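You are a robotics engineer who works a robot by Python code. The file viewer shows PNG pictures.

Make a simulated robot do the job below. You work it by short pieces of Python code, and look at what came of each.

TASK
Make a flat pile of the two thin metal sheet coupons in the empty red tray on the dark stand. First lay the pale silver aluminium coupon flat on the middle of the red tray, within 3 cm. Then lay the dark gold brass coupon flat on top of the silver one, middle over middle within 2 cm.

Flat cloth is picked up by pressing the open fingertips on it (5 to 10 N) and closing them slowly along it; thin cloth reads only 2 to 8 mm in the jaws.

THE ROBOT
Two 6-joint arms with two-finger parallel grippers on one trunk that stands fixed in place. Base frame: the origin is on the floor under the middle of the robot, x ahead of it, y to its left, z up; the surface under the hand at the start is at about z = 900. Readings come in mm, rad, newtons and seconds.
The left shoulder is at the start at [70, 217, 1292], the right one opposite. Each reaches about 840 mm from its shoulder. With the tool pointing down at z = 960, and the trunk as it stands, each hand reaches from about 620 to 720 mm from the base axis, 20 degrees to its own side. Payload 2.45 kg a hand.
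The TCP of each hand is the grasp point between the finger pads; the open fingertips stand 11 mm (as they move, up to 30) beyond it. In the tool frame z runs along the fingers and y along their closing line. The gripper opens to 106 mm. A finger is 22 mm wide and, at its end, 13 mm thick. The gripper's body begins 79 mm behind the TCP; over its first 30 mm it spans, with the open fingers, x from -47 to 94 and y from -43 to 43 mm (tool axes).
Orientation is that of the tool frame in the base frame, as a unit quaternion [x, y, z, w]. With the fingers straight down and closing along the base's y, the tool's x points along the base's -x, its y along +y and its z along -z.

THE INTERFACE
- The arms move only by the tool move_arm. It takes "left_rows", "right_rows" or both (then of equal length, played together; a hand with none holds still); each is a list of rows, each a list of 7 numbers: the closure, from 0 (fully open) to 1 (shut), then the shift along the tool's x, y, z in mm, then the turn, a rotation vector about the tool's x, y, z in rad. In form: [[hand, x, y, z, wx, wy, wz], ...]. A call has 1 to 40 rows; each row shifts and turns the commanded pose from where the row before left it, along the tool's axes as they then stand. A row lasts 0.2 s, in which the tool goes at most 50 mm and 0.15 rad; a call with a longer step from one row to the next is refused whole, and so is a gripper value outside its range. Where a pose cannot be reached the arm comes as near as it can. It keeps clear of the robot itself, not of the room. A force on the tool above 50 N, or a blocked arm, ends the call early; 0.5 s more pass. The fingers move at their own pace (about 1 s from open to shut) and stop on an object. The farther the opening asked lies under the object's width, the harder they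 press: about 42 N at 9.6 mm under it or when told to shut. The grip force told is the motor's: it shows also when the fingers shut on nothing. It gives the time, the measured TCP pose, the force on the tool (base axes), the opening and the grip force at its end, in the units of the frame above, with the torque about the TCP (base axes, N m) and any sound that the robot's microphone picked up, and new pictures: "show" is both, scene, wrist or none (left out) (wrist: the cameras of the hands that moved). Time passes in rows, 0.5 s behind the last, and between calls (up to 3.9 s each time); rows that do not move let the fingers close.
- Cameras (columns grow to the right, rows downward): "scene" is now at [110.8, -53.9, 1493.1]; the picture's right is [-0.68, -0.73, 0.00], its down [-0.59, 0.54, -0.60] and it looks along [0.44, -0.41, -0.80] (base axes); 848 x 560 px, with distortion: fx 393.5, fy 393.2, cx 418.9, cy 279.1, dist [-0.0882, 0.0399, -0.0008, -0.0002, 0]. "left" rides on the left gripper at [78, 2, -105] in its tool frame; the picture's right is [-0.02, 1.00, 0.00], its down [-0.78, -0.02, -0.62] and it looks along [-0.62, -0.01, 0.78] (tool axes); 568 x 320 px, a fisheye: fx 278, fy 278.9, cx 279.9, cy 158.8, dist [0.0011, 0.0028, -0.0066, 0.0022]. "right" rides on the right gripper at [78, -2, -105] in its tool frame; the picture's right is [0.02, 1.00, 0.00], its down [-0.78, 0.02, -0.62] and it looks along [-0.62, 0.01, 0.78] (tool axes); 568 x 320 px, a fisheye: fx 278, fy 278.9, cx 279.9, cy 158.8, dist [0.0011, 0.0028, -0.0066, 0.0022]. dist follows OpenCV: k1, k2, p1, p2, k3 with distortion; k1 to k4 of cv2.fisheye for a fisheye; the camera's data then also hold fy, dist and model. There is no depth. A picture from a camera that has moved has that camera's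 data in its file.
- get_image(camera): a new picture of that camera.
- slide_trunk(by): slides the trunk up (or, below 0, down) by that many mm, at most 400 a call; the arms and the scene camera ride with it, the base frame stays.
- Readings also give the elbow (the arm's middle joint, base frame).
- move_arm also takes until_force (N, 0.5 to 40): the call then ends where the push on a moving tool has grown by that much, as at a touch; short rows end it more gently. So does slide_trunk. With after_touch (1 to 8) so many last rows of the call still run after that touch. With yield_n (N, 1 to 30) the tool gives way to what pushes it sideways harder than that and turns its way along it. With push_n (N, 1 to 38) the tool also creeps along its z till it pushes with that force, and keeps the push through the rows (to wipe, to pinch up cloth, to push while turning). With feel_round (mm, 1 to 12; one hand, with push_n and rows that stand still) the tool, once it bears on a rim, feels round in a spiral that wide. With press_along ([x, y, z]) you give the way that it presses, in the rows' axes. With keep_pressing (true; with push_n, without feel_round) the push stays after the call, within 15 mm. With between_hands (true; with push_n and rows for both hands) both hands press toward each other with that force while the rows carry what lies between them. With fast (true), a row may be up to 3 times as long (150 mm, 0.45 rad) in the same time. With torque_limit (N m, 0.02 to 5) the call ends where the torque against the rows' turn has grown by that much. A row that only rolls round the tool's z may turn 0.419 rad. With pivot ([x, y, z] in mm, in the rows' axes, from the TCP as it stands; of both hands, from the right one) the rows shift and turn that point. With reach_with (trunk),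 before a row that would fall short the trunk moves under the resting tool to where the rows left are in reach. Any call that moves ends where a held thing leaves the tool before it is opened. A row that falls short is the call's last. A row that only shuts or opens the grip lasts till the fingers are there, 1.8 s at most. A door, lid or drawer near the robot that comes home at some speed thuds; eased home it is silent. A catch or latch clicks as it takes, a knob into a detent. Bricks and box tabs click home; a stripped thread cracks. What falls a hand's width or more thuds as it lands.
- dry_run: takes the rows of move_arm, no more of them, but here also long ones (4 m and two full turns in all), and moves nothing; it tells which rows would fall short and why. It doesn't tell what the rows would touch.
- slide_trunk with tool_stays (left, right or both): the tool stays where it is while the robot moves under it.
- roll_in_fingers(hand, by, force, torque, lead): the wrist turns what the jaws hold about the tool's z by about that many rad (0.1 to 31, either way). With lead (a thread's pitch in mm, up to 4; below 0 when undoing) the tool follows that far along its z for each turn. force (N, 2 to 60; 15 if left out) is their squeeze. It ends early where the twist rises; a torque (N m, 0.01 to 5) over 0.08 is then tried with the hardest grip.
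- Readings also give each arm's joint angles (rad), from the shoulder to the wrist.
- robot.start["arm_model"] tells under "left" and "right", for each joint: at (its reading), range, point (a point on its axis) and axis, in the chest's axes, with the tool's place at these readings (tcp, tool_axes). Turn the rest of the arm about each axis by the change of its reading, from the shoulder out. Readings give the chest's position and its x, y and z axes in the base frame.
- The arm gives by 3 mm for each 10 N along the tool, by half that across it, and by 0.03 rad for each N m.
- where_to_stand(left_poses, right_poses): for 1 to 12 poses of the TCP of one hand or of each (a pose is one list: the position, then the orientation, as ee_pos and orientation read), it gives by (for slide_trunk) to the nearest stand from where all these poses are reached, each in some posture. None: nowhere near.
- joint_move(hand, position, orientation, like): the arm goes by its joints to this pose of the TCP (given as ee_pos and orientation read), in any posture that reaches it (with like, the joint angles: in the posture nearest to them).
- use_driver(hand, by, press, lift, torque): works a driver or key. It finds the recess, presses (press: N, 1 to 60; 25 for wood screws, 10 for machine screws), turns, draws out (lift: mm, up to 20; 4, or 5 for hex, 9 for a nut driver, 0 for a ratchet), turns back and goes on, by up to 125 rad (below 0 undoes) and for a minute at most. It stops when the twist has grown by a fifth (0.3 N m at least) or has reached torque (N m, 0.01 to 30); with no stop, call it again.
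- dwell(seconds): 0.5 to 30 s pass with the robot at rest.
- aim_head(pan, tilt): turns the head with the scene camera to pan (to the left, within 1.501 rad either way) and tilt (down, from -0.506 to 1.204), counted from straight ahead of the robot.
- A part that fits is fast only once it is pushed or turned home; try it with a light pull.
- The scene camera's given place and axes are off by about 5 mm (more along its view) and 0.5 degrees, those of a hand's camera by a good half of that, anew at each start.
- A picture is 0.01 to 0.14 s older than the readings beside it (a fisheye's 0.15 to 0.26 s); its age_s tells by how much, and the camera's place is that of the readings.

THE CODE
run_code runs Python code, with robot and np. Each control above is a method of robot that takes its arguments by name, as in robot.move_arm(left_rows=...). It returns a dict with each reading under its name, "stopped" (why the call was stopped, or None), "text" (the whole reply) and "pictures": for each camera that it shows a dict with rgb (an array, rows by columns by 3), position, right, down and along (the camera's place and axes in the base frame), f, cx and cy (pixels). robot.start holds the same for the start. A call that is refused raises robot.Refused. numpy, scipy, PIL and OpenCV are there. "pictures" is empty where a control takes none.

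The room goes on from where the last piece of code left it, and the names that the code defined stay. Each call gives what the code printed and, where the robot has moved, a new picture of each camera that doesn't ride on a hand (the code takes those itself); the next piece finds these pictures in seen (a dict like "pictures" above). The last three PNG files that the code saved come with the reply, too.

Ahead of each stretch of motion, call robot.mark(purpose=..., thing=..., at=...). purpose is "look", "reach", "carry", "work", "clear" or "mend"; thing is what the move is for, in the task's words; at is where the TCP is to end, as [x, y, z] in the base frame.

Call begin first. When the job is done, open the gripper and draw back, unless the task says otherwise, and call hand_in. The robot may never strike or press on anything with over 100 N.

Request:
begin()

```text
The code runs in /workdir/runs/start0.
clock: 0.0
left_ee_pos: [640.6, 215.3, 943.4]
left_orientation: [0.0, 1.0, 0.0, -0.001]
left_wrist_force: [1.2, 0.5, -0.9]
left_wrist_torque: [0.0, 0.02, -0.01]
left_gripper_width: 106.0
left_gripper_force: 0.0
left_joint angles: [0.867, 0.002, 0.0, 0.918, 0.002, -1.784, 0.0]
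left_elbow: [316.3, 216.7, 1122.3]
right_ee_pos: [392.8, -456.5, 1215.6]
right_orientation: [0.0, 1.0, 0.0, -0.001]
right_wrist_force: [0.7, 0.2, 0.1]
right_wrist_torque: [0.01, 0.01, 0.02]
right_gripper_width: 105.9
right_gripper_force: 0.1
right_joint angles: [0.335, 1.696, 0.0, 1.843, 1.782, -1.857, 0.281]
right_elbow: [83.9, -513.7, 1334.9]
trunk travel left (down, up): [-765.0, 175.0]
chest position: [4.5, -1.6, 1292.0]
chest axes: [[1.0, 0.0, -0.003], [0.0, 1.0, 0.0012], [0.003, -0.0012, 1.0]]
head pan, tilt: [-0.747, 0.918]
at 0 s; pictures: scene
```

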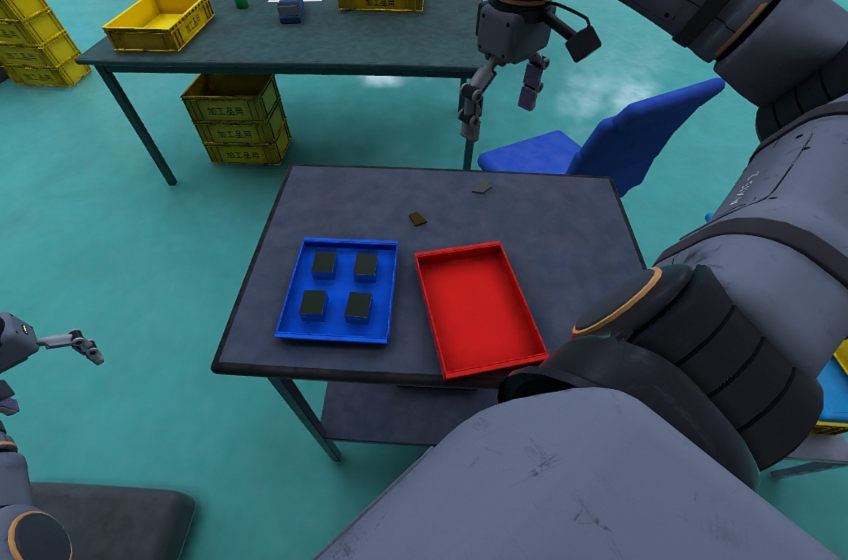

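```python
from PIL import Image
import cv2
print(robot.start.keys())
print(robot.start['arm_model'])
P={}
for c in ['scene','right','left']:
    r=robot.get_image(camera=c)
    p=r['pictures'][c]; P[c]=p
    print(c,{k:v for k,v in p.items() if k!='rgb'})
Image.fromarray(P['scene']['rgb'][150:400,260:660]).resize((1600,1000),Image.BICUBIC).save('s.png')
Image.fromarray(P['right']['rgb']).resize((1136,640),Image.BICUBIC).save('r.png')
Image.fromarray(P['left']['rgb']).resize((1136,640),Image.BICUBIC).save('l.png')
```

```text
dict_keys(['stopped', 'text', 'clock', 'left_ee_pos', 'left_orientation', 'left_wrist_force', 'left_wrist_torque', 'left_gripper_width', 'left_gripper_force', 'left_joint angles', 'left_elbow', 'right_ee_pos', 'right_orientation', 'right_wrist_force', 'right_wrist_torque', 'right_gripper_width', 'right_gripper_force', 'right_joint angles', 'right_elbow', 'trunk travel left (down, up)', 'chest position', 'chest axes', 'head pan, tilt', 'pictures', 'arm_model'])
{'left': {'at': [0.86813, 0.00087, 0.0, 0.91752, 0.00122, -1.78355, 0.00017], 'range': [[-1.15192, 2.96706], [-0.40143, 2.56563], [0.0, 0.0], [0.03491, 2.51327], [-2.86234, 2.86234], [-2.00713, 0.95993], [-3.00197, 3.00197]], 'point': [[66.1, 149.3, 0.5], [66.1, 218.3, 0.4], [134.4, 218.3, -57.1], [312.8, 218.3, -168.6], [419.9, 218.4, -175.2], [634.0, 218.6, -127.9], [634.2, 218.5, -182.9]], 'axis': [[0.0, -1.0, 0.0012], [0.6439, 0.0009, 0.7651], [0.0, 0.0, 0.0], [0.0007, -1.0, 0.0006], [-0.9764, -0.0008, -0.2161], [0.0004, -1.0, 0.0019], [-0.005, 0.0019, 1.0]], 'slides': [False, False, False, False, False, False, False], 'tcp': [635.1, 218.2, -344.8], 'tool_axes': [[-1.0, -0.0006, -0.005], [-0.0006, 1.0, -0.0019], [0.005, -0.0019, -1.0]]}, 'right': {'at': [0.33423, 1.69559, 0.0, 1.84272, 1.78163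, -1.85773, 0.28152], 'range': [[-1.15192, 2.96706], [-0.40143, 2.56563], [0.0, 0.0], [0.03491, 2.51327], [-2.86234, 2.86234], [-2.00713, 0.95993], [-3.00197, 3.00197]], 'point': [[66.1, -146.1, 0.8], [66.1, -215.1, 0.9], [62.4, -303.7, 11.5], [81.7, -510.3, 46.0], [183.0, -511.0, 81.6], [384.6, -452.5, 144.5], [384.9, -452.6, 89.5]], 'axis': [[0.0, -1.0, 0.0012], [-0.9437, -0.0004, -0.3309], [0.0, 0.0, 0.0], [-0.3284, 0.1257, 0.9362], [0.92, 0.2669, 0.2869], [0.2778, -0.9606, 0.0029], [0.0047, -0.0016, -1.0]], 'slides': [False, False, False, False, False, False, False], 'tcp': [385.7, -452.9, -72.5], 'tool_axes': [[-1.0, -0.0001, -0.0047], [-0.0001, 1.0, -0.0016], [0.0047, -0.0016, -1.0]]}}
scene {'position': array([ 110.8,  -53.9, 1493.1]), 'right': array([-0.6792, -0.734 ,  0.0012]), 'down': array([-0.5852,  0.5405, -0.6044]), 'along': array([ 0.443 , -0.4112, -0.7967]), 'f': 393.5, 'cx': 418.9, 'cy': 279.1, 'fy': 393.2, 'dist': array([-0.0882,  0.0399, -0.0008, -0.0002,  0.    ]), 'model': 'radial', 'age_s': 0.031}
right {'position': array([ 315.1, -457.5, 1322.4]), 'right': array([-2.240e-02,  9.998e-01,  3.000e-04]), 'down': array([0.7832, 0.0174, 0.6215]), 'along': array([ 0.6214,  0.0142, -0.7834]), 'f': 278.0, 'cx': 279.9, 'cy': 158.8, 'fy': 278.9, 'dist': array([ 0.0011,  0.0028, -0.0066,  0.0022]), 'model': 'fisheye', 'age_s': 0.179}
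left {'position': array([ 562.9,  216.7, 1048.4]), 'right': array([2.030e-02, 9.998e-01, 1.000e-04]), 'down': array([ 0.7843, -0.016 ,  0.6202]), 'along': array([ 0.62  , -0.0125, -0.7845]), 'f': 278.0, 'cx': 279.9, 'cy': 158.8, 'fy': 278.9, 'dist': array([ 0.0011,  0.0028, -0.0066,  0.0022]), 'model': 'fisheye', 'age_s': 0.22}
at 0 s; pictures: s.png, r.png, l.png
```

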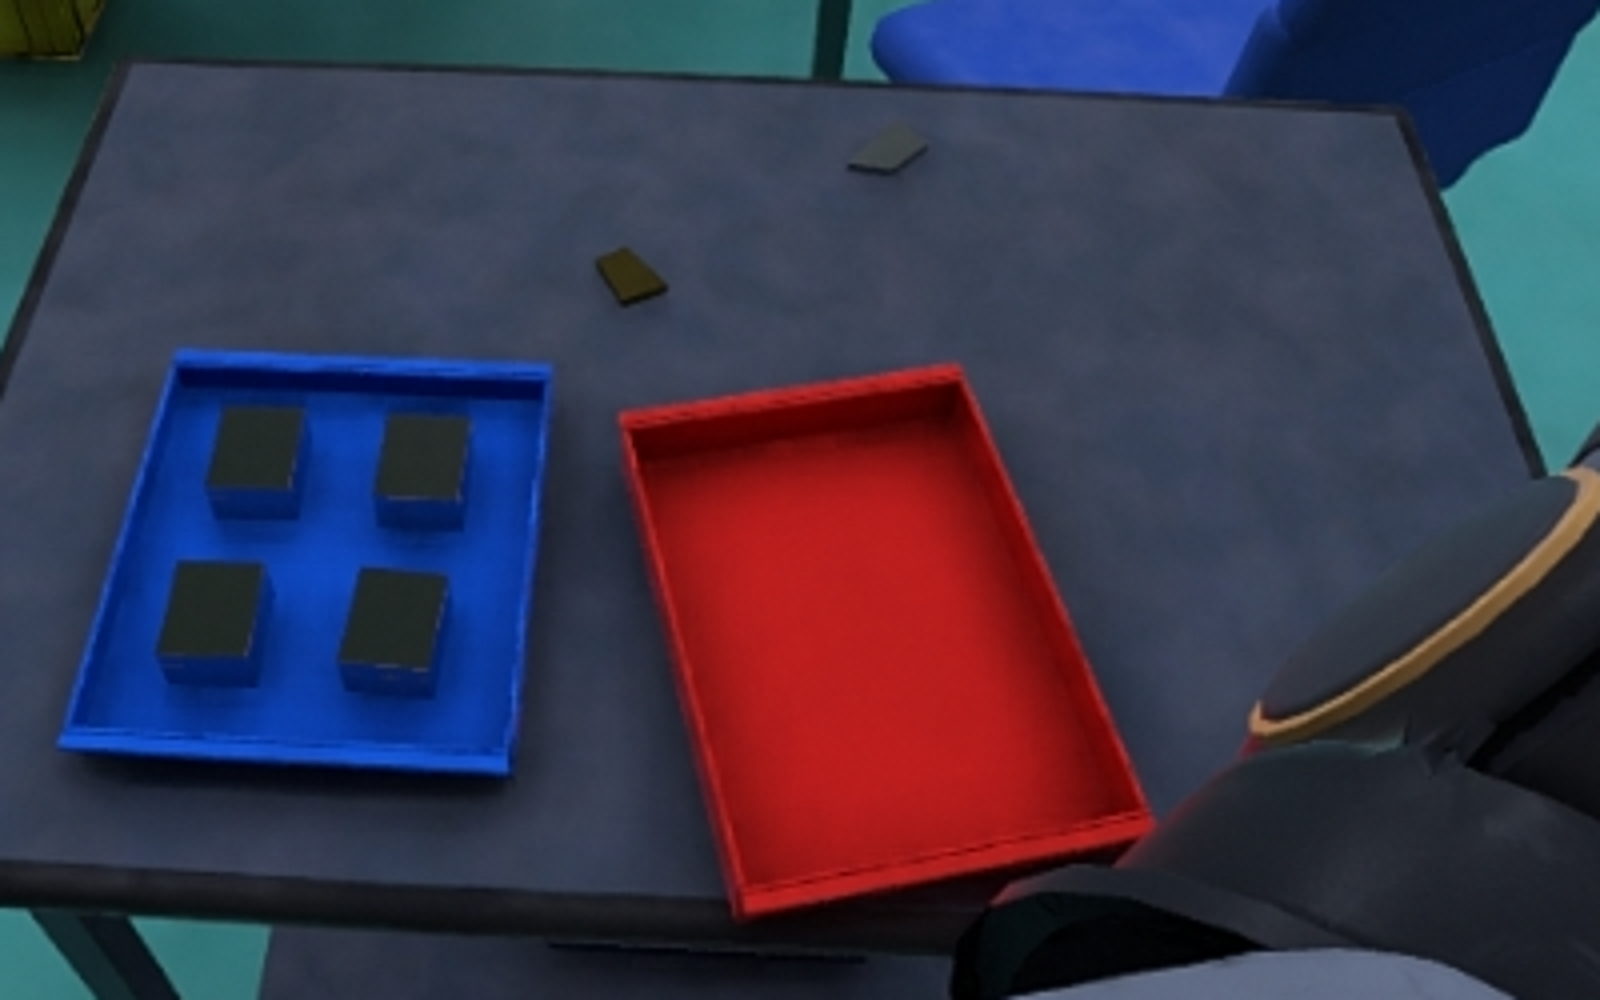

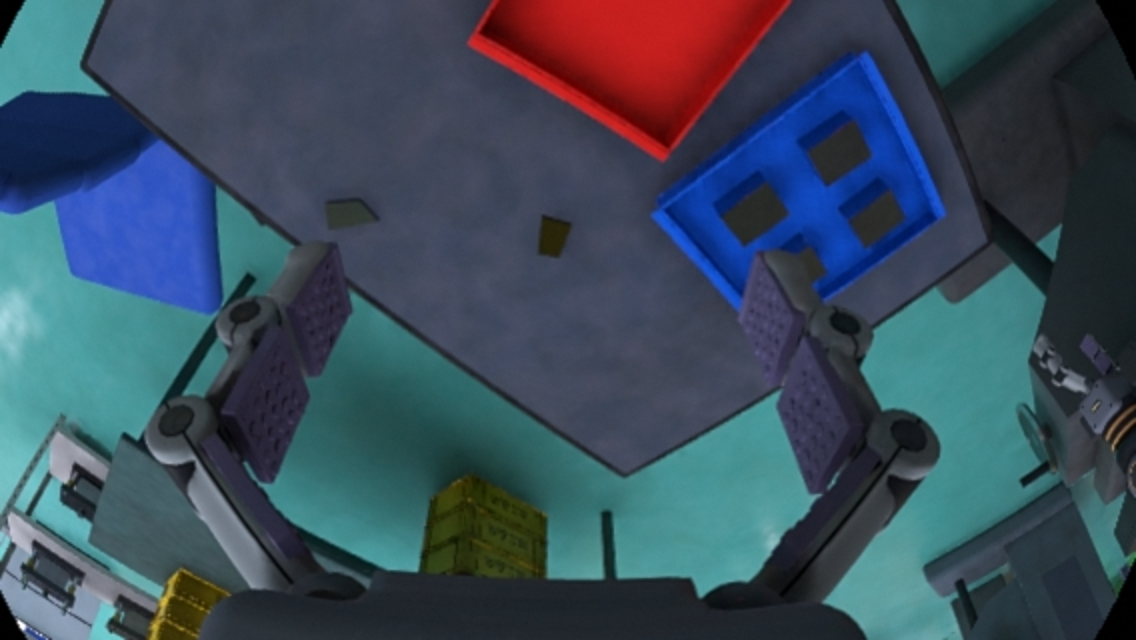

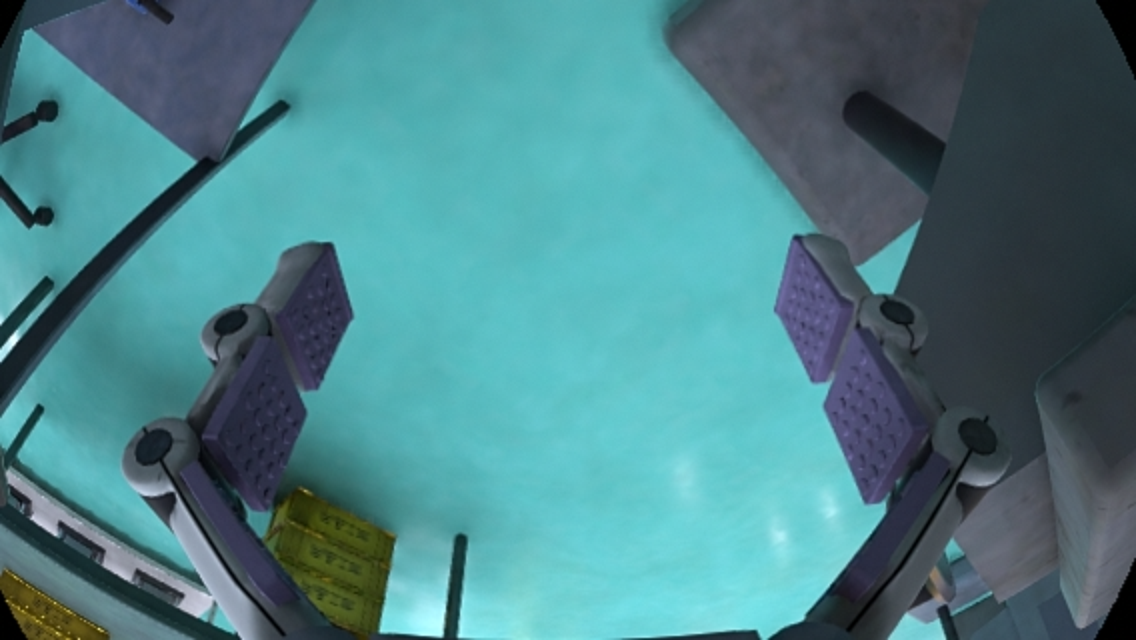

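```python
def ray(p,u,v):
    K=np.array([[p['f'],0,p['cx']],[0,p['fy'],p['cy']],[0,0,1.]])
    pt=np.array([[[u,v]]],float)
    if p['model']=='fisheye':
        n=cv2.fisheye.undistortPoints(pt,K,np.array(p['dist'],float))[0,0]
    else:
        n=cv2.undistortPointsIter(pt,K,np.array(p['dist'],float),None,None,(3,100,1e-9))[0,0]
    d=n[0]*p['right']+n[1]*p['down']+p['along']
    return np.array(p['position'],float),d/np.linalg.norm(d)
def onz(p,u,v,z):
    o,d=ray(p,u,v); return o+d*(z-o[2])/d[2]
def tri(*rs):
    A=np.zeros((3,3));b=np.zeros(3)
    for o,d in rs:
        M=np.eye(3)-np.outer(d,d);A+=M;b+=M@o
    x=np.linalg.solve(A,b)
    return x,[round(float(np.linalg.norm(np.cross(x-o,d))),1) for o,d in rs]
def proj(p,X):
    X=np.atleast_2d(np.array(X,float))-p['position']
    c=np.stack([X@p['right'],X@p['down'],X@p['along']],1)
    K=np.array([[p['f'],0,p['cx']],[0,p['fy'],p['cy']],[0,0,1.]])
    if p['model']=='fisheye':
        return cv2.fisheye.projectPoints(c[None],np.zeros(3),np.zeros(3),K,np.array(p['dist'],float))[0].reshape(-1,2)
    return cv2.projectPoints(c,np.zeros(3),np.zeros(3),K,np.array(p['dist'],float))[0].reshape(-1,2)
def crop(p,u,v,h,s,gain=1.0):
    # centre u,v ; half size h ; pixel (u0+i) at s*(i+.5)
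    im=Image.fromarray(np.clip(p['rgb'].astype(float)*gain,0,255).astype(np.uint8)).crop((u-h,v-h,u+h,v+h))
    return im.resize((2*h*s,2*h*s),Image.BICUBIC)
def sheet(ims,name,cols=2):
    w,h=ims[0].size
    o=Image.new('RGB',(w*cols,h*((len(ims)+cols-1)//cols)))
    for i,m in enumerate(ims): o.paste(m,(w*(i%cols),h*(i//cols)))
    o.save(name)
np.set_printoptions(precision=2,suppress=True)
S=P['scene'];Rr=P['right']
sheet([crop(S,482,188,20,15,1.8),crop(S,418,219,20,15,1.8),crop(Rr,175,106,20,15,1.8),crop(Rr,277,118,20,15,1.8)],'c.png')
print(tri(ray(S,481.5,187.5),ray(Rr,174.5,106)))
print(tri(ray(S,417.5,218.5),ray(Rr,276.5,117.5)))
print('red corner',tri(ray(S,414.7,252.7),ray(Rr,332,80)),tri(ray(S,499.7,240.7),ray(Rr,234.5,21)))
print('table corner',tri(ray(S,290,165),ray(Rr,312.5,237.5)),tri(ray(S,611.5,176.5),ray(Rr,40,33)))
```

```text
(array([ 528.04, -634.26,  913.3 ]), [0.1, 0.1])
(array([ 549.98, -457.72,  915.73]), [0.5, 0.5])
red corner (array([ 469.27, -376.31,  938.65]), [0.4, 0.4]) (array([ 383.04, -517.84,  937.27]), [0.6, 0.6])
table corner (array([ 900.9 , -360.77,  908.67]), [2.4, 2.4]) (array([ 354.82, -918.85,  896.8 ]), [2.3, 2.3])
at 0 s; pictures: c.png
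```

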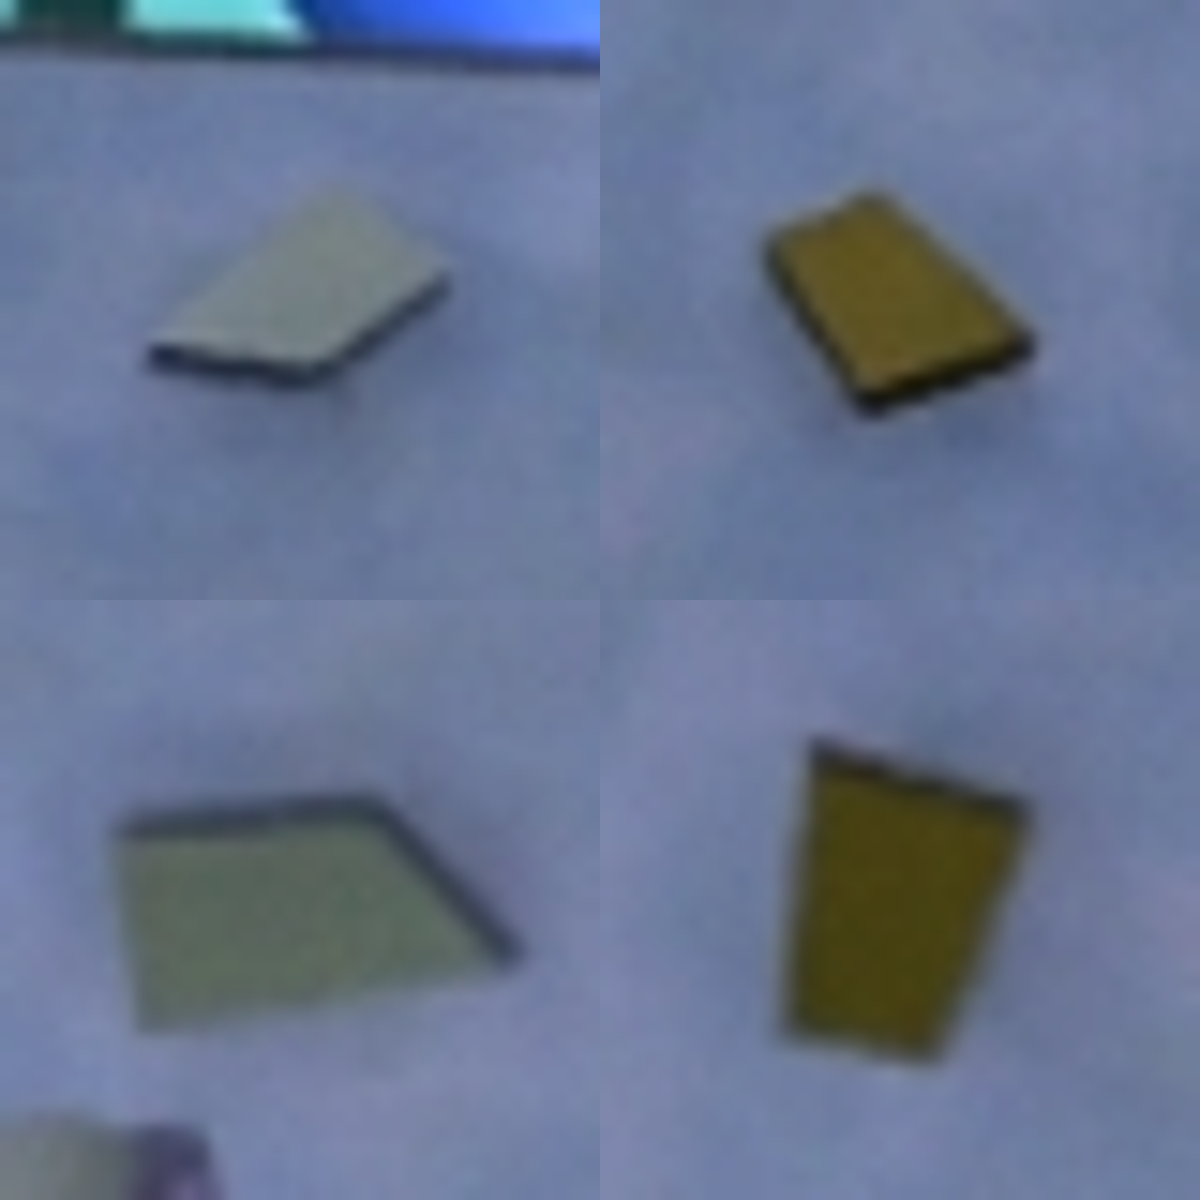

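```python
def cp(u,v,h,s,x,y): return (u-h+x/s-.5, v-h+y/s-.5)
alS=[cp(482,188,20,15,*q) for q in [(143,343),(308,364),(455,265),(343,180)]]
alR=[cp(175,106,20,15,x,y-600) for x,y in [(513,972),(362,817),(110,840),(140,1036)]]
brS=[cp(418,219,20,15,x-600,y) for x,y in [(765,237),(868,395),(1036,333),(874,186)]]
brR=[cp(277,118,20,15,x-600,y-600) for x,y in [(940,1066),(1030,822),(812,762),(780,1038)]]
for nm,a,b in [('al',alS,alR),('br',brS,brR)]:
    print(nm)
    for q,w in zip(a,b):
        print(tri(ray(S,*q),ray(Rr,*w)), onz(S,*q,910),onz(Rr,*w,910))
sheet([crop(S,482,310,80,6),crop(Rr,314,40,80,6)],'c.png')
for q in [(414.7,252.7),(499.7,240.7),(549,356),(444.5,379)]:
    print(onz(S,*q,937))
```

```text
al
(array([ 537.24, -609.32,  913.24]), [0.2, 0.2]) [ 539.91 -612.44  910.  ] [ 538.73 -610.56  910.  ]
(array([ 517.46, -624.76,  912.6 ]), [0.6, 0.6]) [ 519.91 -627.31  910.  ] [ 518.15 -625.93  910.  ]
(array([ 516.71, -655.69,  915.53]), [0.5, 0.5]) [ 520.08 -661.46  910.  ] [ 519.93 -658.29  910.  ]
(array([ 540.7 , -656.17,  917.69]), [1.1, 1.1]) [ 545.16 -664.13  910.  ] [ 546.2  -659.81  910.  ]
br
(array([ 572.48, -452.75,  915.08]), [0.6, 0.6]) [ 577.35 -456.36  910.  ] [ 574.95 -452.82  910.  ]
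(array([ 540.91, -443.38,  913.5 ]), [0.5, 0.5]) [ 544.11 -445.78  910.  ] [ 542.27 -443.39  910.  ]
(array([ 532.97, -467.7 ,  915.  ]), [0.5, 0.5]) [ 537.17 -471.31  910.  ] [ 535.14 -467.93  910.  ]
(array([ 569.52, -471.14,  914.92]), [0.9, 0.9]) [ 574.61 -474.84  910.  ] [ 571.48 -471.49  910.  ]
[ 470.85 -377.26  937.  ]
[ 382.58 -518.27  937.  ]
[ 171.18 -387.71  937.  ]
[ 256.28 -241.58  937.  ]
at 0 s; pictures: c.png
```

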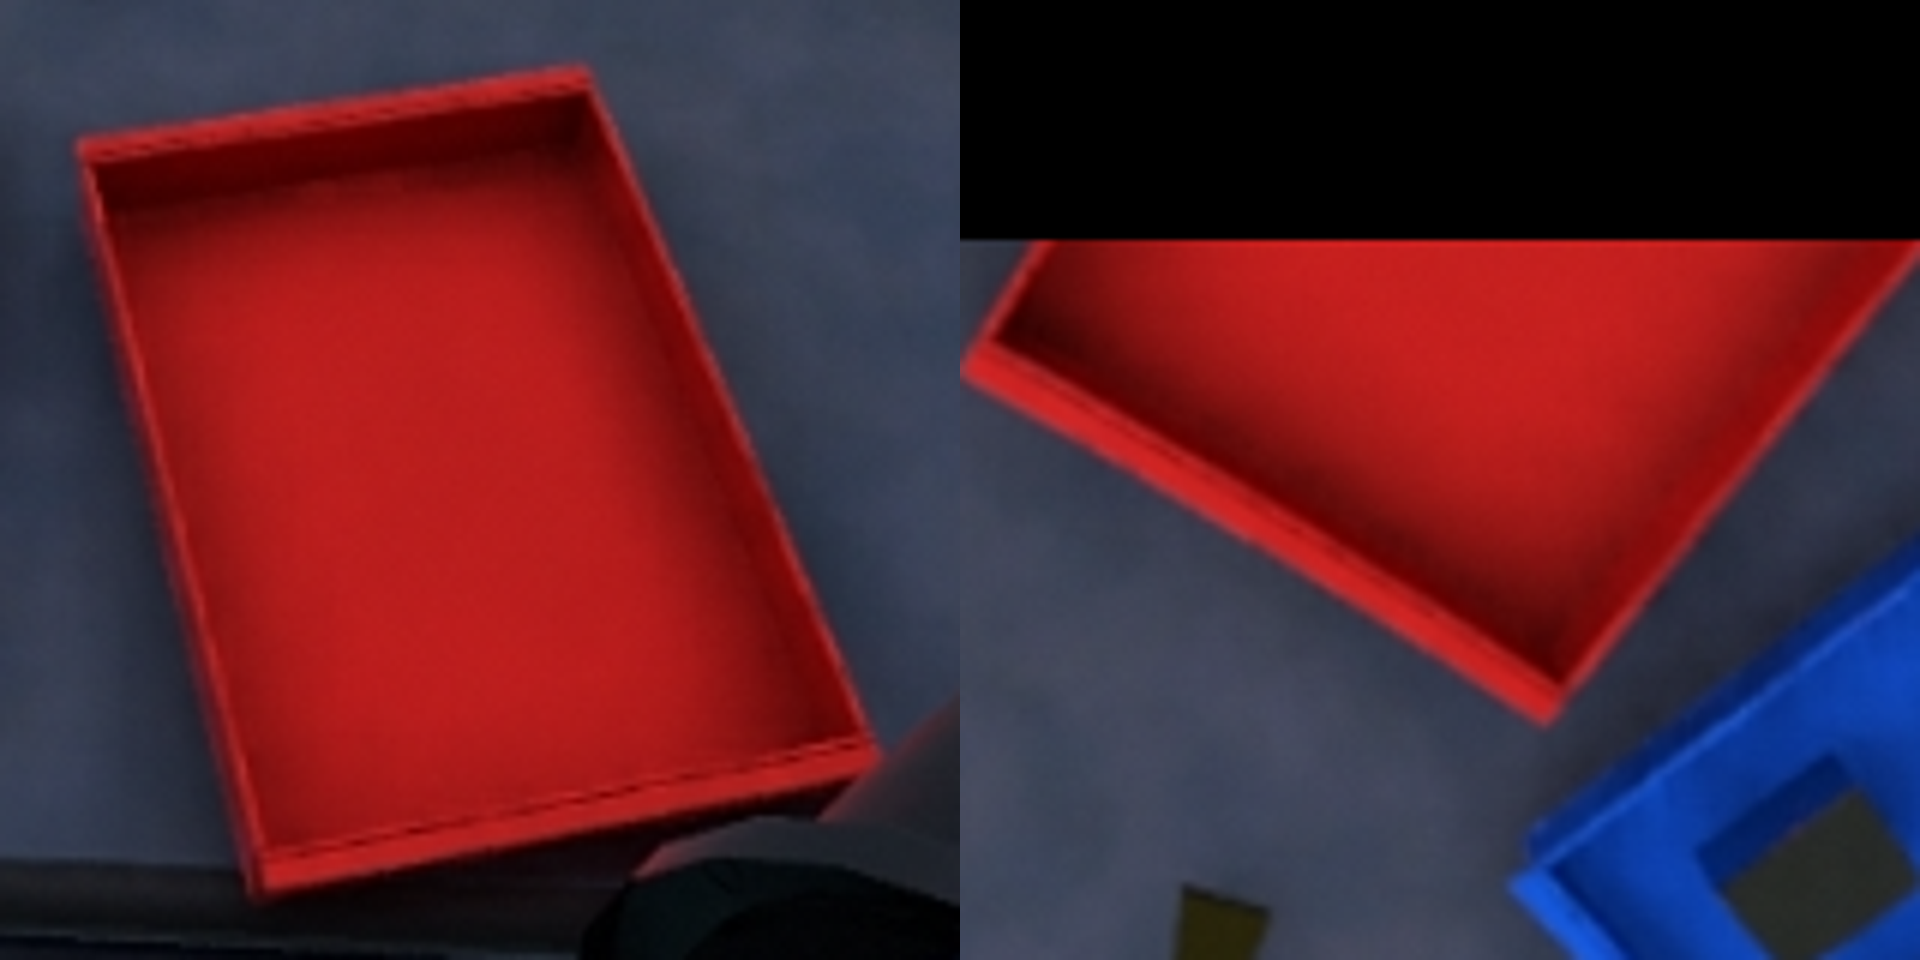

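```python
from scipy.spatial.transform import Rotation as Ro, Slerp
from scipy.optimize import least_squares
R0=Ro.from_quat([0,1,0,0])
def ori(yaw): return Ro.from_euler('z',yaw,degrees=True)*R0
def pose(p,R): return [float(x) for x in p]+[float(x) for x in R.as_quat()]
for nm,p,y in [('al',(531,-642,935),-85),('al',(531,-642,935),95),('al hi',(531,-642,1000),-85),('br',(555,-459,935),-11),('br',(555,-459,935),-103),('tray',(320,-381,938),-85),('tray',(320,-381,938),-30),('tray hi',(320,-381,1020),-30)]:
    r=robot.where_to_stand(right_poses=[pose(p,ori(y))]); print(nm,y,r['text'])
M=robot.start['arm_model']['right']
CA=np.array(robot.start['chest axes']).T; CP=np.array(robot.start['chest position'])
def fk(q,dz=0,full=False):
    Rm=np.eye(3);t=np.zeros(3);pts=[]
    for i in range(7):
        a=np.array(M['axis'][i]);p=np.array(M['point'][i])
        pts.append(CA@(Rm@p+t)+CP+[0,0,dz])
        if i==2: continue
        Ri=Ro.from_rotvec(a/np.linalg.norm(a)*(q[i]-M['at'][i])).as_matrix()
        t=t+Rm@(p-Ri@p);Rm=Rm@Ri
    pos=CA@(Rm@np.array(M['tcp'])+t)+CP+[0,0,dz]
    Rt=CA@Rm@np.array(M['tool_axes']).T
    return (pos,Ro.from_matrix(Rt),pts) if full else (pos,Ro.from_matrix(Rt))
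idx=[0,1,3,4,5,6]
lo=np.array(M['range'])[idx,0];hi=np.array(M['range'])[idx,1]
def ik(p,R,q0,dz=0):
    def f(x):
        q=np.zeros(7);q[idx]=x
        a,b=fk(q,dz);return np.r_[a-np.array(p),200*(b*R.inv()).as_rotvec()]
    s=least_squares(f,np.clip(np.array(q0)[idx],lo+1e-4,hi-1e-4),bounds=(lo,hi))
    q=np.zeros(7);q[idx]=s.x
    return q,np.linalg.norm(s.fun)
q0=robot.start['right_joint angles']
print(fk(q0)[0])
for dz in [0,-50,-100,-140,-180]:
    print(dz)
    for nm,p,y in [('al',(531,-642,935),-85),('al hi',(531,-642,1000),-85),('br',(555,-459,935),-11),('tray',(320,-381,938),-60),('tray hi',(320,-381,1020),-60)]:
        q,e=ik(p,ori(y),q0,dz);print('  ',nm,q,round(e,1),fk(q,dz,True)[2][3])
```

```text
al -85 by: None
al 95 by: None
al hi -85 by: None
br -11 by: -100.0
br -103 by: -100.0
tray -85 by: 100.0
tray -30 by: 100.0
tray hi -30 by: -300.0
[ 390.12 -454.3  1218.12]
0
   al [ 1.14  0.73  0.    0.19  0.28 -1.39  0.76] 13.5 [ 284.75 -414.5  1225.87]
   al hi [ 1.27  0.74  0.    0.19  0.2  -1.52  0.76] 5.8 [ 288.67 -418.11 1256.41]
   br [ 0.64  0.54  0.    1.1   0.44 -1.8  -0.05] 0.0 [ 247.07 -370.08 1106.02]
   tray [-0.48  1.57  0.    2.15  1.3  -1.26  1.68] 25.2 [  96.79 -514.27 1278.77]
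   tray hi [-0.21  1.57  0.    2.2   1.46 -1.56  1.68] 41.8 [  99.5  -514.27 1286.33]
-50
   al [ 1.24  0.74  0.    0.19  0.22 -1.49  0.76] 7.2 [ 287.97 -417.47 1199.31]
   al hi [ 1.38  0.75  0.    0.19  0.13 -1.61  0.75] 3.1 [ 290.08 -419.42 1230.25]
   br [ 0.69  0.57  0.    1.17  0.46 -1.91 -0.03] 0.0 [ 253.16 -377.1  1068.19]
   tray [-0.31  1.57  0.    2.18  1.4  -1.45  1.68] 36.9 [  98.67 -514.27 1233.22]
   tray hi [-0.03  1.57  0.    2.21  1.57 -1.71  1.68] 45.2 [ 100.12 -514.27 1241.48]
-100
   al [ 1.35  0.75  0.    0.19  0.15 -1.58  0.75] 3.6 [ 289.8  -419.16 1173.08]
   al hi [ 1.49  0.75  0.    0.19  0.06 -1.69  0.74] 3.0 [ 290.09 -419.43 1204.18]
   br [ 0.75  0.59  0.    1.22  0.48 -2.01 -0.02] 4.2 [ 261.07 -383.15 1032.96]
   tray [-0.14  1.57  0.    2.2   1.5  -1.62  1.68] 43.6 [  99.83 -514.27 1188.15]
   tray hi [ 0.15  1.57  0.    2.2   1.67 -1.85  1.69] 43.4 [  99.81 -514.27 1196.77]
-140
   al [ 1.43  0.75  0.    0.19  0.09 -1.65  0.75] 2.7 [ 290.26 -419.59 1152.22]
   al hi [-1.15  2.38  0.    0.39  2.86 -1.47  0.79] 7.1 [ 279.56 -421.83 1213.14]
   br [ 0.76  0.65  0.    1.29  0.56 -2.01  0.01] 22.6 [ 256.12 -395.85 1001.1 ]
   tray [-0.    1.57  0.    2.21  1.59 -1.73  1.69] 45.3 [ 100.14 -514.27 1152.32]
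   tray hi [ 0.29  1.57  0.    2.19  1.76 -1.94  1.69] 38.1 [  98.9  -514.27 1160.89]
-180
   al [-1.15  2.37  0.    0.46  2.85 -1.39  0.8 ] 7.5 [ 277.35 -424.35 1172.15]
   al hi [-1.15  2.4   0.    0.27  2.86 -1.58  0.77] 9.0 [ 282.94 -417.88 1174.64]
   br [ 0.76  0.71  0.    1.37  0.67 -2.01  0.06] 39.1 [ 247.29 -411.47  970.07]
   tray [ 0.14  1.57  0.    2.2   1.67 -1.84  1.69] 43.6 [  99.84 -514.27 1116.57]
   tray hi [ 0.42  1.59  0.    2.16  1.84 -2.01  1.68] 29.3 [  95.01 -514.21 1130.19]
at 0 s; pictures: scene
```

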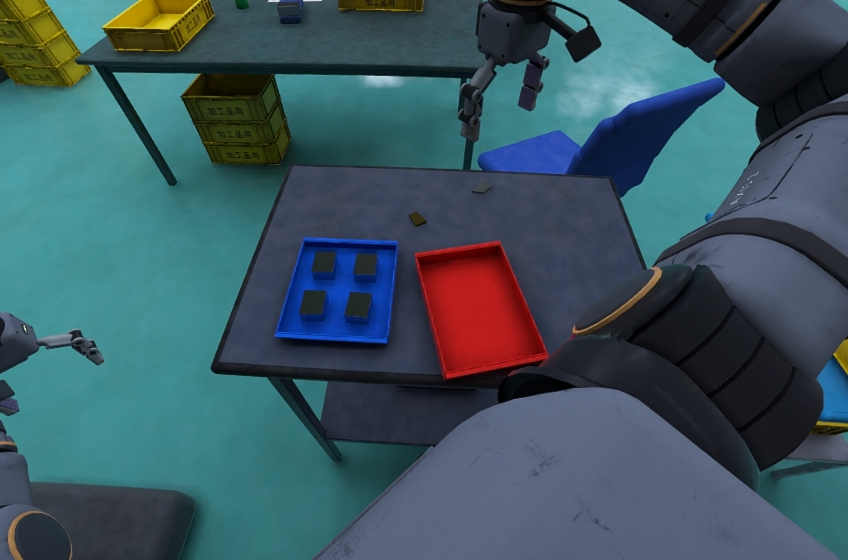

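```python
def ori(yaw,lean=0): return Ro.from_euler('z',yaw,degrees=True)*R0*Ro.from_euler('y',lean,degrees=True)
print(ori(-85,-5).as_matrix())
cur_p=np.array(robot.start['right_ee_pos']);cur_R=Ro.from_quat(robot.start['right_orientation'])
def rows_from(p,R,poses):
    rows=[]
    for g,p2,R2 in poses:
        rows.append([float(g)]+[float(x) for x in R.inv().apply(np.array(p2)-p)]+[float(x) for x in (R.inv()*R2).as_rotvec()])
        p=np.array(p2,float);R=R2
    return rows
for lean in [-3,-5,-7,-9]:
    R=ori(-85,lean); tip=np.array([531.5,-641,906]); p=tip-R.apply([0,0,29])
    r=robot.dry_run(right_rows=rows_from(cur_p,cur_R,[(0.6,p+[0,0,60],R),(0.6,p,R)]))
    print(lean,p,r['text'],robot.where_to_stand(right_poses=[pose(p,R)])['text'], ik(p,R,q0,0),ik(p,R,q0,-80))
L=P['left']
for z in [850,900,950]:
    print([onz(L,u/2,v/2,z) for u,v in [(985,5),(945,150),(905,285),(930,530),(1035,385)]])
```

```text
[[-0.09  1.    0.01]
 [ 0.99  0.09 -0.09]
 [-0.09 -0.   -1.  ]]
-3 [ 531.37 -639.49  934.96] right hand would fall short: row 1, 2 (row 1: joint 1 at its end (1 is at the shoulder); short by 28.0 mm and 0.122 rad; the last pose is in reach with the trunk moved by -50.0 mm; with reach_with the robot looks for a place from which the rows are in reach) by: None (array([ 1.14,  0.71,  0.  ,  0.19,  0.24, -1.37,  0.79]), np.float64(6.981199608461103)) (array([ 1.17,  0.74,  0.  ,  0.38,  0.23, -1.61,  0.8 ]), np.float64(3.127322401558533e-13))
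-5 [ 531.28 -638.48  934.89] right hand would fall short: row 1, 2 (row 1: joint 1 at its end (1 is at the shoulder); short by 23.0 mm and 0.105 rad; the last pose is in reach with the trunk moved by -50.0 mm; with reach_with the robot looks for a place from which the rows are in reach) by: None (array([ 1.14,  0.7 ,  0.  ,  0.19,  0.21, -1.36,  0.8 ]), np.float64(2.8907600390083594)) (array([ 1.07,  0.75,  0.  ,  0.53,  0.27, -1.65,  0.84]), np.float64(1.3841764293710543e-13))
-7 [ 531.19 -637.48  934.78] right hand would fall short: row 1, 2 (row 1: joint 1 at its end (1 is at the shoulder); short by 17.0 mm and 0.07 rad; another posture of the arm reaches the last pose; with reach_with the robot looks for a place from which the rows are in reach) by: None (array([ 1.04,  0.7 ,  0.  ,  0.33,  0.24, -1.41,  0.84]), np.float64(4.356949320676488e-13)) (array([ 1.  ,  0.75,  0.  ,  0.63,  0.29, -1.67,  0.87]), np.float64(2.475434103732865e-13))
-9 [ 531.1  -636.48  934.64] right hand would fall short: row 1, 2 (row 1: joint 1 at its end (1 is at the shoulder); short by 12.0 mm and 0.052 rad; another posture of the arm reaches the last pose; with reach_with the robot looks for a place from which the rows are in reach) by: None (array([ 0.93,  0.71,  0.  ,  0.5 ,  0.27, -1.45,  0.88]), np.float64(2.1434021552279567e-12)) (array([ 0.94,  0.76,  0.  ,  0.71,  0.3 , -1.68,  0.9 ]), np.float64(2.8352097693576737e-13))
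[array([562.44, 388.91, 850.  ]), array([630.05, 383.8 , 850.  ]), array([702.58, 385.79, 850.  ]), array([974.42, 548.42, 850.  ]), array([787.1 , 548.32, 850.  ])]
[array([562.55, 345.51, 900.  ]), array([613.12, 341.69, 900.  ]), array([667.38, 343.18, 900.  ]), array([870.71, 464.82, 900.  ]), array([730.6 , 464.75, 900.  ])]
[array([562.67, 302.11, 950.  ]), array([596.2 , 299.58, 950.  ]), array([632.18, 300.56, 950.  ]), array([767.  , 381.22, 950.  ]), array([674.1 , 381.17, 950.  ])]
at 0 s; pictures: scene
```

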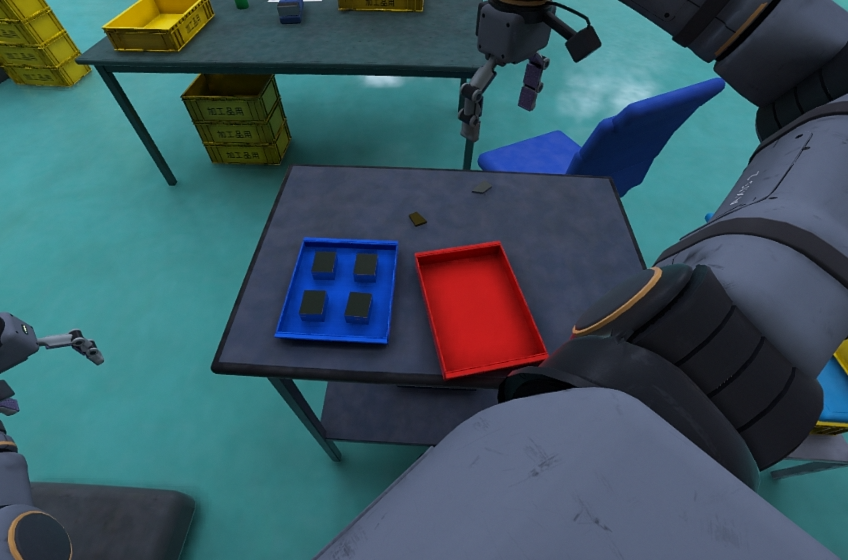

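```python
for z in [850,900,950]:
    print(z,[onz(Rr,u/2,v/2,z) for u,v in [(1105,137),(1075,240),(1045,325)]])
Ra=ori(-85,-5); pa=np.array([531.3,-638.5,935]); pre=pa-Ra.apply([0,0,45])
qa,e=ik(pre,Ra,[1.07,.75,0,.53,.27,-1.65,.84],-80);print(pre,qa,e)
for s in np.linspace(0,1,9):
    p,R,pts=fk(np.array(q0)*(1-s)+qa*s,-80,True);print(p,R.as_matrix()[:,2],pts[3])
for dz in [80,100,125,150,170]:
    print(dz)
    for nm,p,y,l in [('br',(555,-459,935),-11,0),('br hi',(555,-459,1000),-11,0),('tray',(320,-381,938),-85,-5),('tray hi',(320,-381,1000),-85,-5),('tray',(320,-381,938),-120,-5),('tray hi',(320,-381,1000),-120,-5),('tray',(320,-381,938),-60,0),('tray hi',(320,-381,1000),-60,0)]:
        q,e=ik(p,ori(y,l),[0,1,0,1.8,1,-1.4,1],dz);print('  ',nm,y,l,q,round(e,1),fk(q,dz,True)[2][3])
```

```text
850 [array([388.95, 222.82, 850.  ]), array([540.25, 247.59, 850.  ]), array([687.8 , 280.38, 850.  ])]
900 [array([381.14, 150.82, 900.  ]), array([516.42, 172.96, 900.  ]), array([648.35, 202.28, 900.  ])]
950 [array([373.32,  78.81, 950.  ]), array([492.59,  98.33, 950.  ]), array([608.9 , 124.18, 950.  ])]
[ 530.96 -634.59  979.83] [ 1.1   0.76  0.    0.62  0.26 -1.77  0.85] 4.337936534875483e-13
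[ 390.12 -454.3  1138.12] [ 0. -0. -1.] [  86.26 -511.94 1257.27]
[ 423.89 -509.57 1147.79] [ 0.15 -0.02 -0.99] [  96.34 -514.26 1227.15]
[ 447.03 -563.27 1147.55] [ 0.25 -0.05 -0.97] [ 112.18 -512.55 1199.62]
[ 462.97 -610.11 1135.02] [ 0.3  -0.08 -0.95] [ 133.1  -506.83 1175.87]
[ 475.43 -645.37 1110.85] [ 0.3  -0.1  -0.95] [ 158.16 -497.18 1156.92]
[ 487.43 -665.75 1078.27] [ 0.27 -0.1  -0.96] [ 186.22 -483.74 1143.57]
[ 500.66 -669.9  1042.13] [ 0.2  -0.1  -0.97] [ 216.01 -466.67 1136.36]
[ 515.41 -658.63 1007.75] [ 0.11 -0.09 -0.99] [ 246.18 -446.22 1135.55]
[ 530.96 -634.59  979.83] [ 0.01 -0.09 -1.  ] [ 275.32 -422.66 1141.1 ]
80
   br -11 0 [ 0.63  0.48  0.    0.89  0.38 -1.58 -0.1 ] 0.0 [ 249.46 -354.64 1176.48]
   br hi -11 0 [ 0.63  0.53  0.    1.07  0.43 -1.76 -0.06] 0.0 [ 246.25 -367.52 1183.17]
   tray -85 -5 [-0.51  1.13  0.    2.1   0.86 -1.37  1.99] 0.0 [  34.   -485.75 1247.18]
   tray hi -85 -5 [-0.55  1.57  0.    2.19  1.16 -1.23  2.21] 13.8 [  95.76 -514.27 1356.96]
   tray -120 -5 [-0.44  1.04  0.    2.06  0.86 -1.48  2.53] 0.0 [  33.07 -473.97 1224.71]
   tray hi -120 -5 [-0.54  1.57  0.    2.17  1.22 -1.25  2.77] 8.8 [  95.98 -514.27 1357.31]
   tray -60 0 [-0.57  1.29  0.    2.06  1.05 -1.19  1.56] 0.0 [  50.7  -502.63 1287.2 ]
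   tray hi -60 0 [-0.54  1.57  0.    2.14  1.27 -1.19  1.68] 19.8 [  95.97 -514.27 1357.3 ]
100
   br -11 0 [ 0.64  0.47  0.    0.82  0.37 -1.52 -0.12] 0.0 [ 253.36 -350.22 1197.02]
   br hi -11 0 [ 0.63  0.52  0.    1.03  0.42 -1.71 -0.07] 0.0 [ 245.97 -363.84 1200.05]
   tray -85 -5 [-0.48  0.98  0.    2.05  0.76 -1.42  1.9 ] 0.0 [  20.51 -463.21 1230.74]
   tray hi -85 -5 [-0.61  1.57  0.    2.17  1.12 -1.15  2.21] 7.1 [  94.76 -514.27 1375.44]
   tray -120 -5 [-0.42  0.92  0.    2.01  0.77 -1.51  2.45] 0.0 [  24.38 -453.53 1215.82]
   tray hi -120 -5 [-0.6   1.57  0.    2.15  1.18 -1.17  2.78] 2.2 [  95.02 -514.27 1375.81]
   tray -60 0 [-0.51  1.09  0.    2.02  0.93 -1.3   1.45] 0.0 [  29.09 -479.97 1256.85]
   tray hi -60 0 [-0.6   1.57  0.    2.12  1.24 -1.11  1.68] 12.9 [  94.98 -514.27 1375.75]
125
   br -11 0 [ 0.67  0.44  0.    0.69  0.35 -1.43 -0.15] 0.0 [ 261.25 -344.46 1225.74]
   br hi -11 0 [ 0.62  0.5   0.    0.96  0.4  -1.64 -0.09] 0.0 [ 247.12 -358.87 1222.38]
   tray -85 -5 [-0.44  0.84  0.    1.98  0.66 -1.44  1.8 ] 0.0 [  11.58 -437.62 1224.75]
   tray hi -85 -5 [-0.57  1.34  0.    2.14  0.98 -1.25  2.1 ] 0.0 [  58.31 -506.34 1344.12]
   tray -120 -5 [-0.39  0.8   0.    1.95  0.67 -1.51  2.37] 0.0 [  18.27 -430.1  1214.61]
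   tray hi -120 -5 [-0.48  1.19  0.    2.1   0.96 -1.42  2.61] 0.0 [  45.52 -492.47 1304.57]
   tray -60 0 [-0.46  0.92  0.    1.95  0.82 -1.36  1.35] 0.0 [  17.26 -453.98 1243.45]
   tray hi -60 0 [-0.67  1.57  0.    2.09  1.19 -1.01  1.68] 3.1 [  93.66 -514.27 1398.97]
150
   br -11 0 [ 0.74  0.42  0.    0.52  0.32 -1.31 -0.18] 0.0 [ 275.13 -338.36 1261.37]
   br hi -11 0 [ 0.63  0.48  0.    0.88  0.38 -1.56 -0.11] 0.0 [ 250.28 -353.55 1246.46]
   tray -85 -5 [-0.42  0.73  0.    1.91  0.58 -1.43  1.72] 0.0 [   7.5  -414.84 1227.55]
   tray hi -85 -5 [-0.5   1.06  0.    2.08  0.82 -1.39  1.95] 0.0 [  27.58 -476.51 1300.78]
   tray -120 -5 [-0.37  0.7   0.    1.88  0.59 -1.5   2.3 ] 0.0 [  15.68 -409.03 1220.15]
   tray hi -120 -5 [-0.43  0.99  0.    2.04  0.82 -1.49  2.5 ] 0.0 [  29.05 -465.62 1282.02]
   tray -60 0 [-0.43  0.8   0.    1.88  0.73 -1.37  1.27] 0.0 [  12.1  -430.58 1241.81]
   tray hi -60 0 [-0.54  1.19  0.    2.04  1.   -1.25  1.51] 0.0 [  39.57 -493.37 1333.31]
170
   br -11 0 [ 0.89  0.4   0.    0.19  0.27 -1.13 -0.24] 1.1 [ 302.54 -332.7  1313.55]
   br hi -11 0 [ 0.65  0.46  0.    0.79  0.36 -1.5  -0.13] 0.0 [ 254.63 -349.09 1267.44]
   tray -85 -5 [-0.4   0.66  0.    1.85  0.52 -1.4   1.67] 0.0 [   6.69 -398.5  1233.78]
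   tray hi -85 -5 [-0.46  0.93  0.    2.03  0.73 -1.43  1.86] 0.0 [  16.96 -454.71 1289.54]
   tray -120 -5 [-0.35  0.64  0.    1.81  0.53 -1.47  2.25] 0.0 [  15.61 -393.79 1227.84]
   tray hi -120 -5 [-0.41  0.88  0.    1.99  0.73 -1.51  2.42] 0.0 [  21.96 -445.77 1276.49]
   tray -60 0 [-0.4   0.72  0.    1.82  0.67 -1.36  1.21] 0.0 [  10.9  -413.66 1245.5 ]
   tray hi -60 0 [-0.49  1.03  0.    1.99  0.89 -1.33  1.42] 0.0 [  24.25 -471.37 1312.72]
at 0 s; pictures: none, as the robot has not moved
```

```python
robot.mark(purpose='reach',thing='pale silver aluminium coupon',at=[float(x) for x in pa])
r=robot.slide_trunk(by=-80);print(r['text'])
r=robot.joint_move(hand='right',position=[float(x) for x in pre],orientation=[float(x) for x in Ra.as_quat()],like=[float(x) for x in qa]);print(r['text'])
W1=robot.get_image(camera='right')['pictures']['right']
print({k:v for k,v in W1.items() if k!='rgb'})
Image.fromarray(W1['rgb']).resize((1704,960),Image.BICUBIC).save('r.png')
```

```text
clock: 1.5
left_ee_pos: [640.3, 216.4, 863.5]
left_orientation: [0.0, 1.0, 0.001, -0.001]
left_wrist_force: [0.5, -0.1, 0.4]
left_wrist_torque: [0.0, 0.0, 0.05]
left_gripper_width: 106.0
left_gripper_force: 0.1
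left_joint angles: [0.869, 0.002, 0.0, 0.918, 0.0, -1.787, 0.0]
left_elbow: [315.0, 217.5, 1045.0]
right_ee_pos: [390.3, -454.8, 1136.2]
right_orientation: [0.0, 1.0, 0.0, -0.002]
right_wrist_force: [0.0, 0.0, -0.2]
right_wrist_torque: [0.0, 0.03, -0.03]
right_gripper_width: 105.9
right_gripper_force: 0.0
right_joint angles: [0.332, 1.702, 0.0, 1.841, 1.787, -1.855, 0.279]
right_elbow: [82.5, -511.2, 1257.4]
trunk travel left (down, up): [-685.0, 255.0]
chest position: [4.7, -2.1, 1212.0]
chest axes: [[1.0, 0.0, -0.0029], [0.0, 1.0, 0.0011], [0.0029, -0.0011, 1.0]]
head pan, tilt: [-0.747, 0.918]
clock: 4.0
left_ee_pos: [640.4, 216.1, 863.0]
left_orientation: [0.0, 1.0, 0.001, -0.001]
left_wrist_force: [-0.4, -0.4, -0.2]
left_wrist_torque: [0.04, 0.02, 0.01]
left_gripper_width: 106.0
left_gripper_force: 0.0
left_joint angles: [0.866, 0.002, 0.0, 0.923, 0.0, -1.789, 0.0]
left_elbow: [317.5, 219.2, 1043.3]
right_ee_pos: [531.8, -636.2, 977.7]
right_orientation: [0.674, 0.737, -0.029, 0.033]
right_wrist_force: [-0.5, -1.0, -0.1]
right_wrist_torque: [0.03, -0.01, 0.0]
right_gripper_width: 105.9
right_gripper_force: 0.1
right_joint angles: [1.079, 0.773, 0.0, 0.656, 0.283, -1.78, 0.853]
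right_elbow: [272.4, -423.3, 1136.8]
trunk travel left (down, up): [-685.0, 255.0]
chest position: [4.3, -1.7, 1211.5]
chest axes: [[1.0, 0.0001, -0.0036], [-0.0001, 1.0, 0.0015], [0.0036, -0.0015, 1.0]]
head pan, tilt: [-0.747, 0.918]
{'position': array([ 523.3, -550.7, 1076.2]), 'right': array([0.99, 0.11, 0.  ]), 'down': array([ 0.08, -0.72,  0.69]), 'along': array([ 0.08, -0.68, -0.73]), 'f': 278.0, 'cx': 279.9, 'cy': 158.8, 'fy': 278.9, 'dist': array([ 0.  ,  0.  , -0.01,  0.  ]), 'model': 'fisheye', 'age_s': 0.171}
at 4 s; pictures: scene, r.png
```

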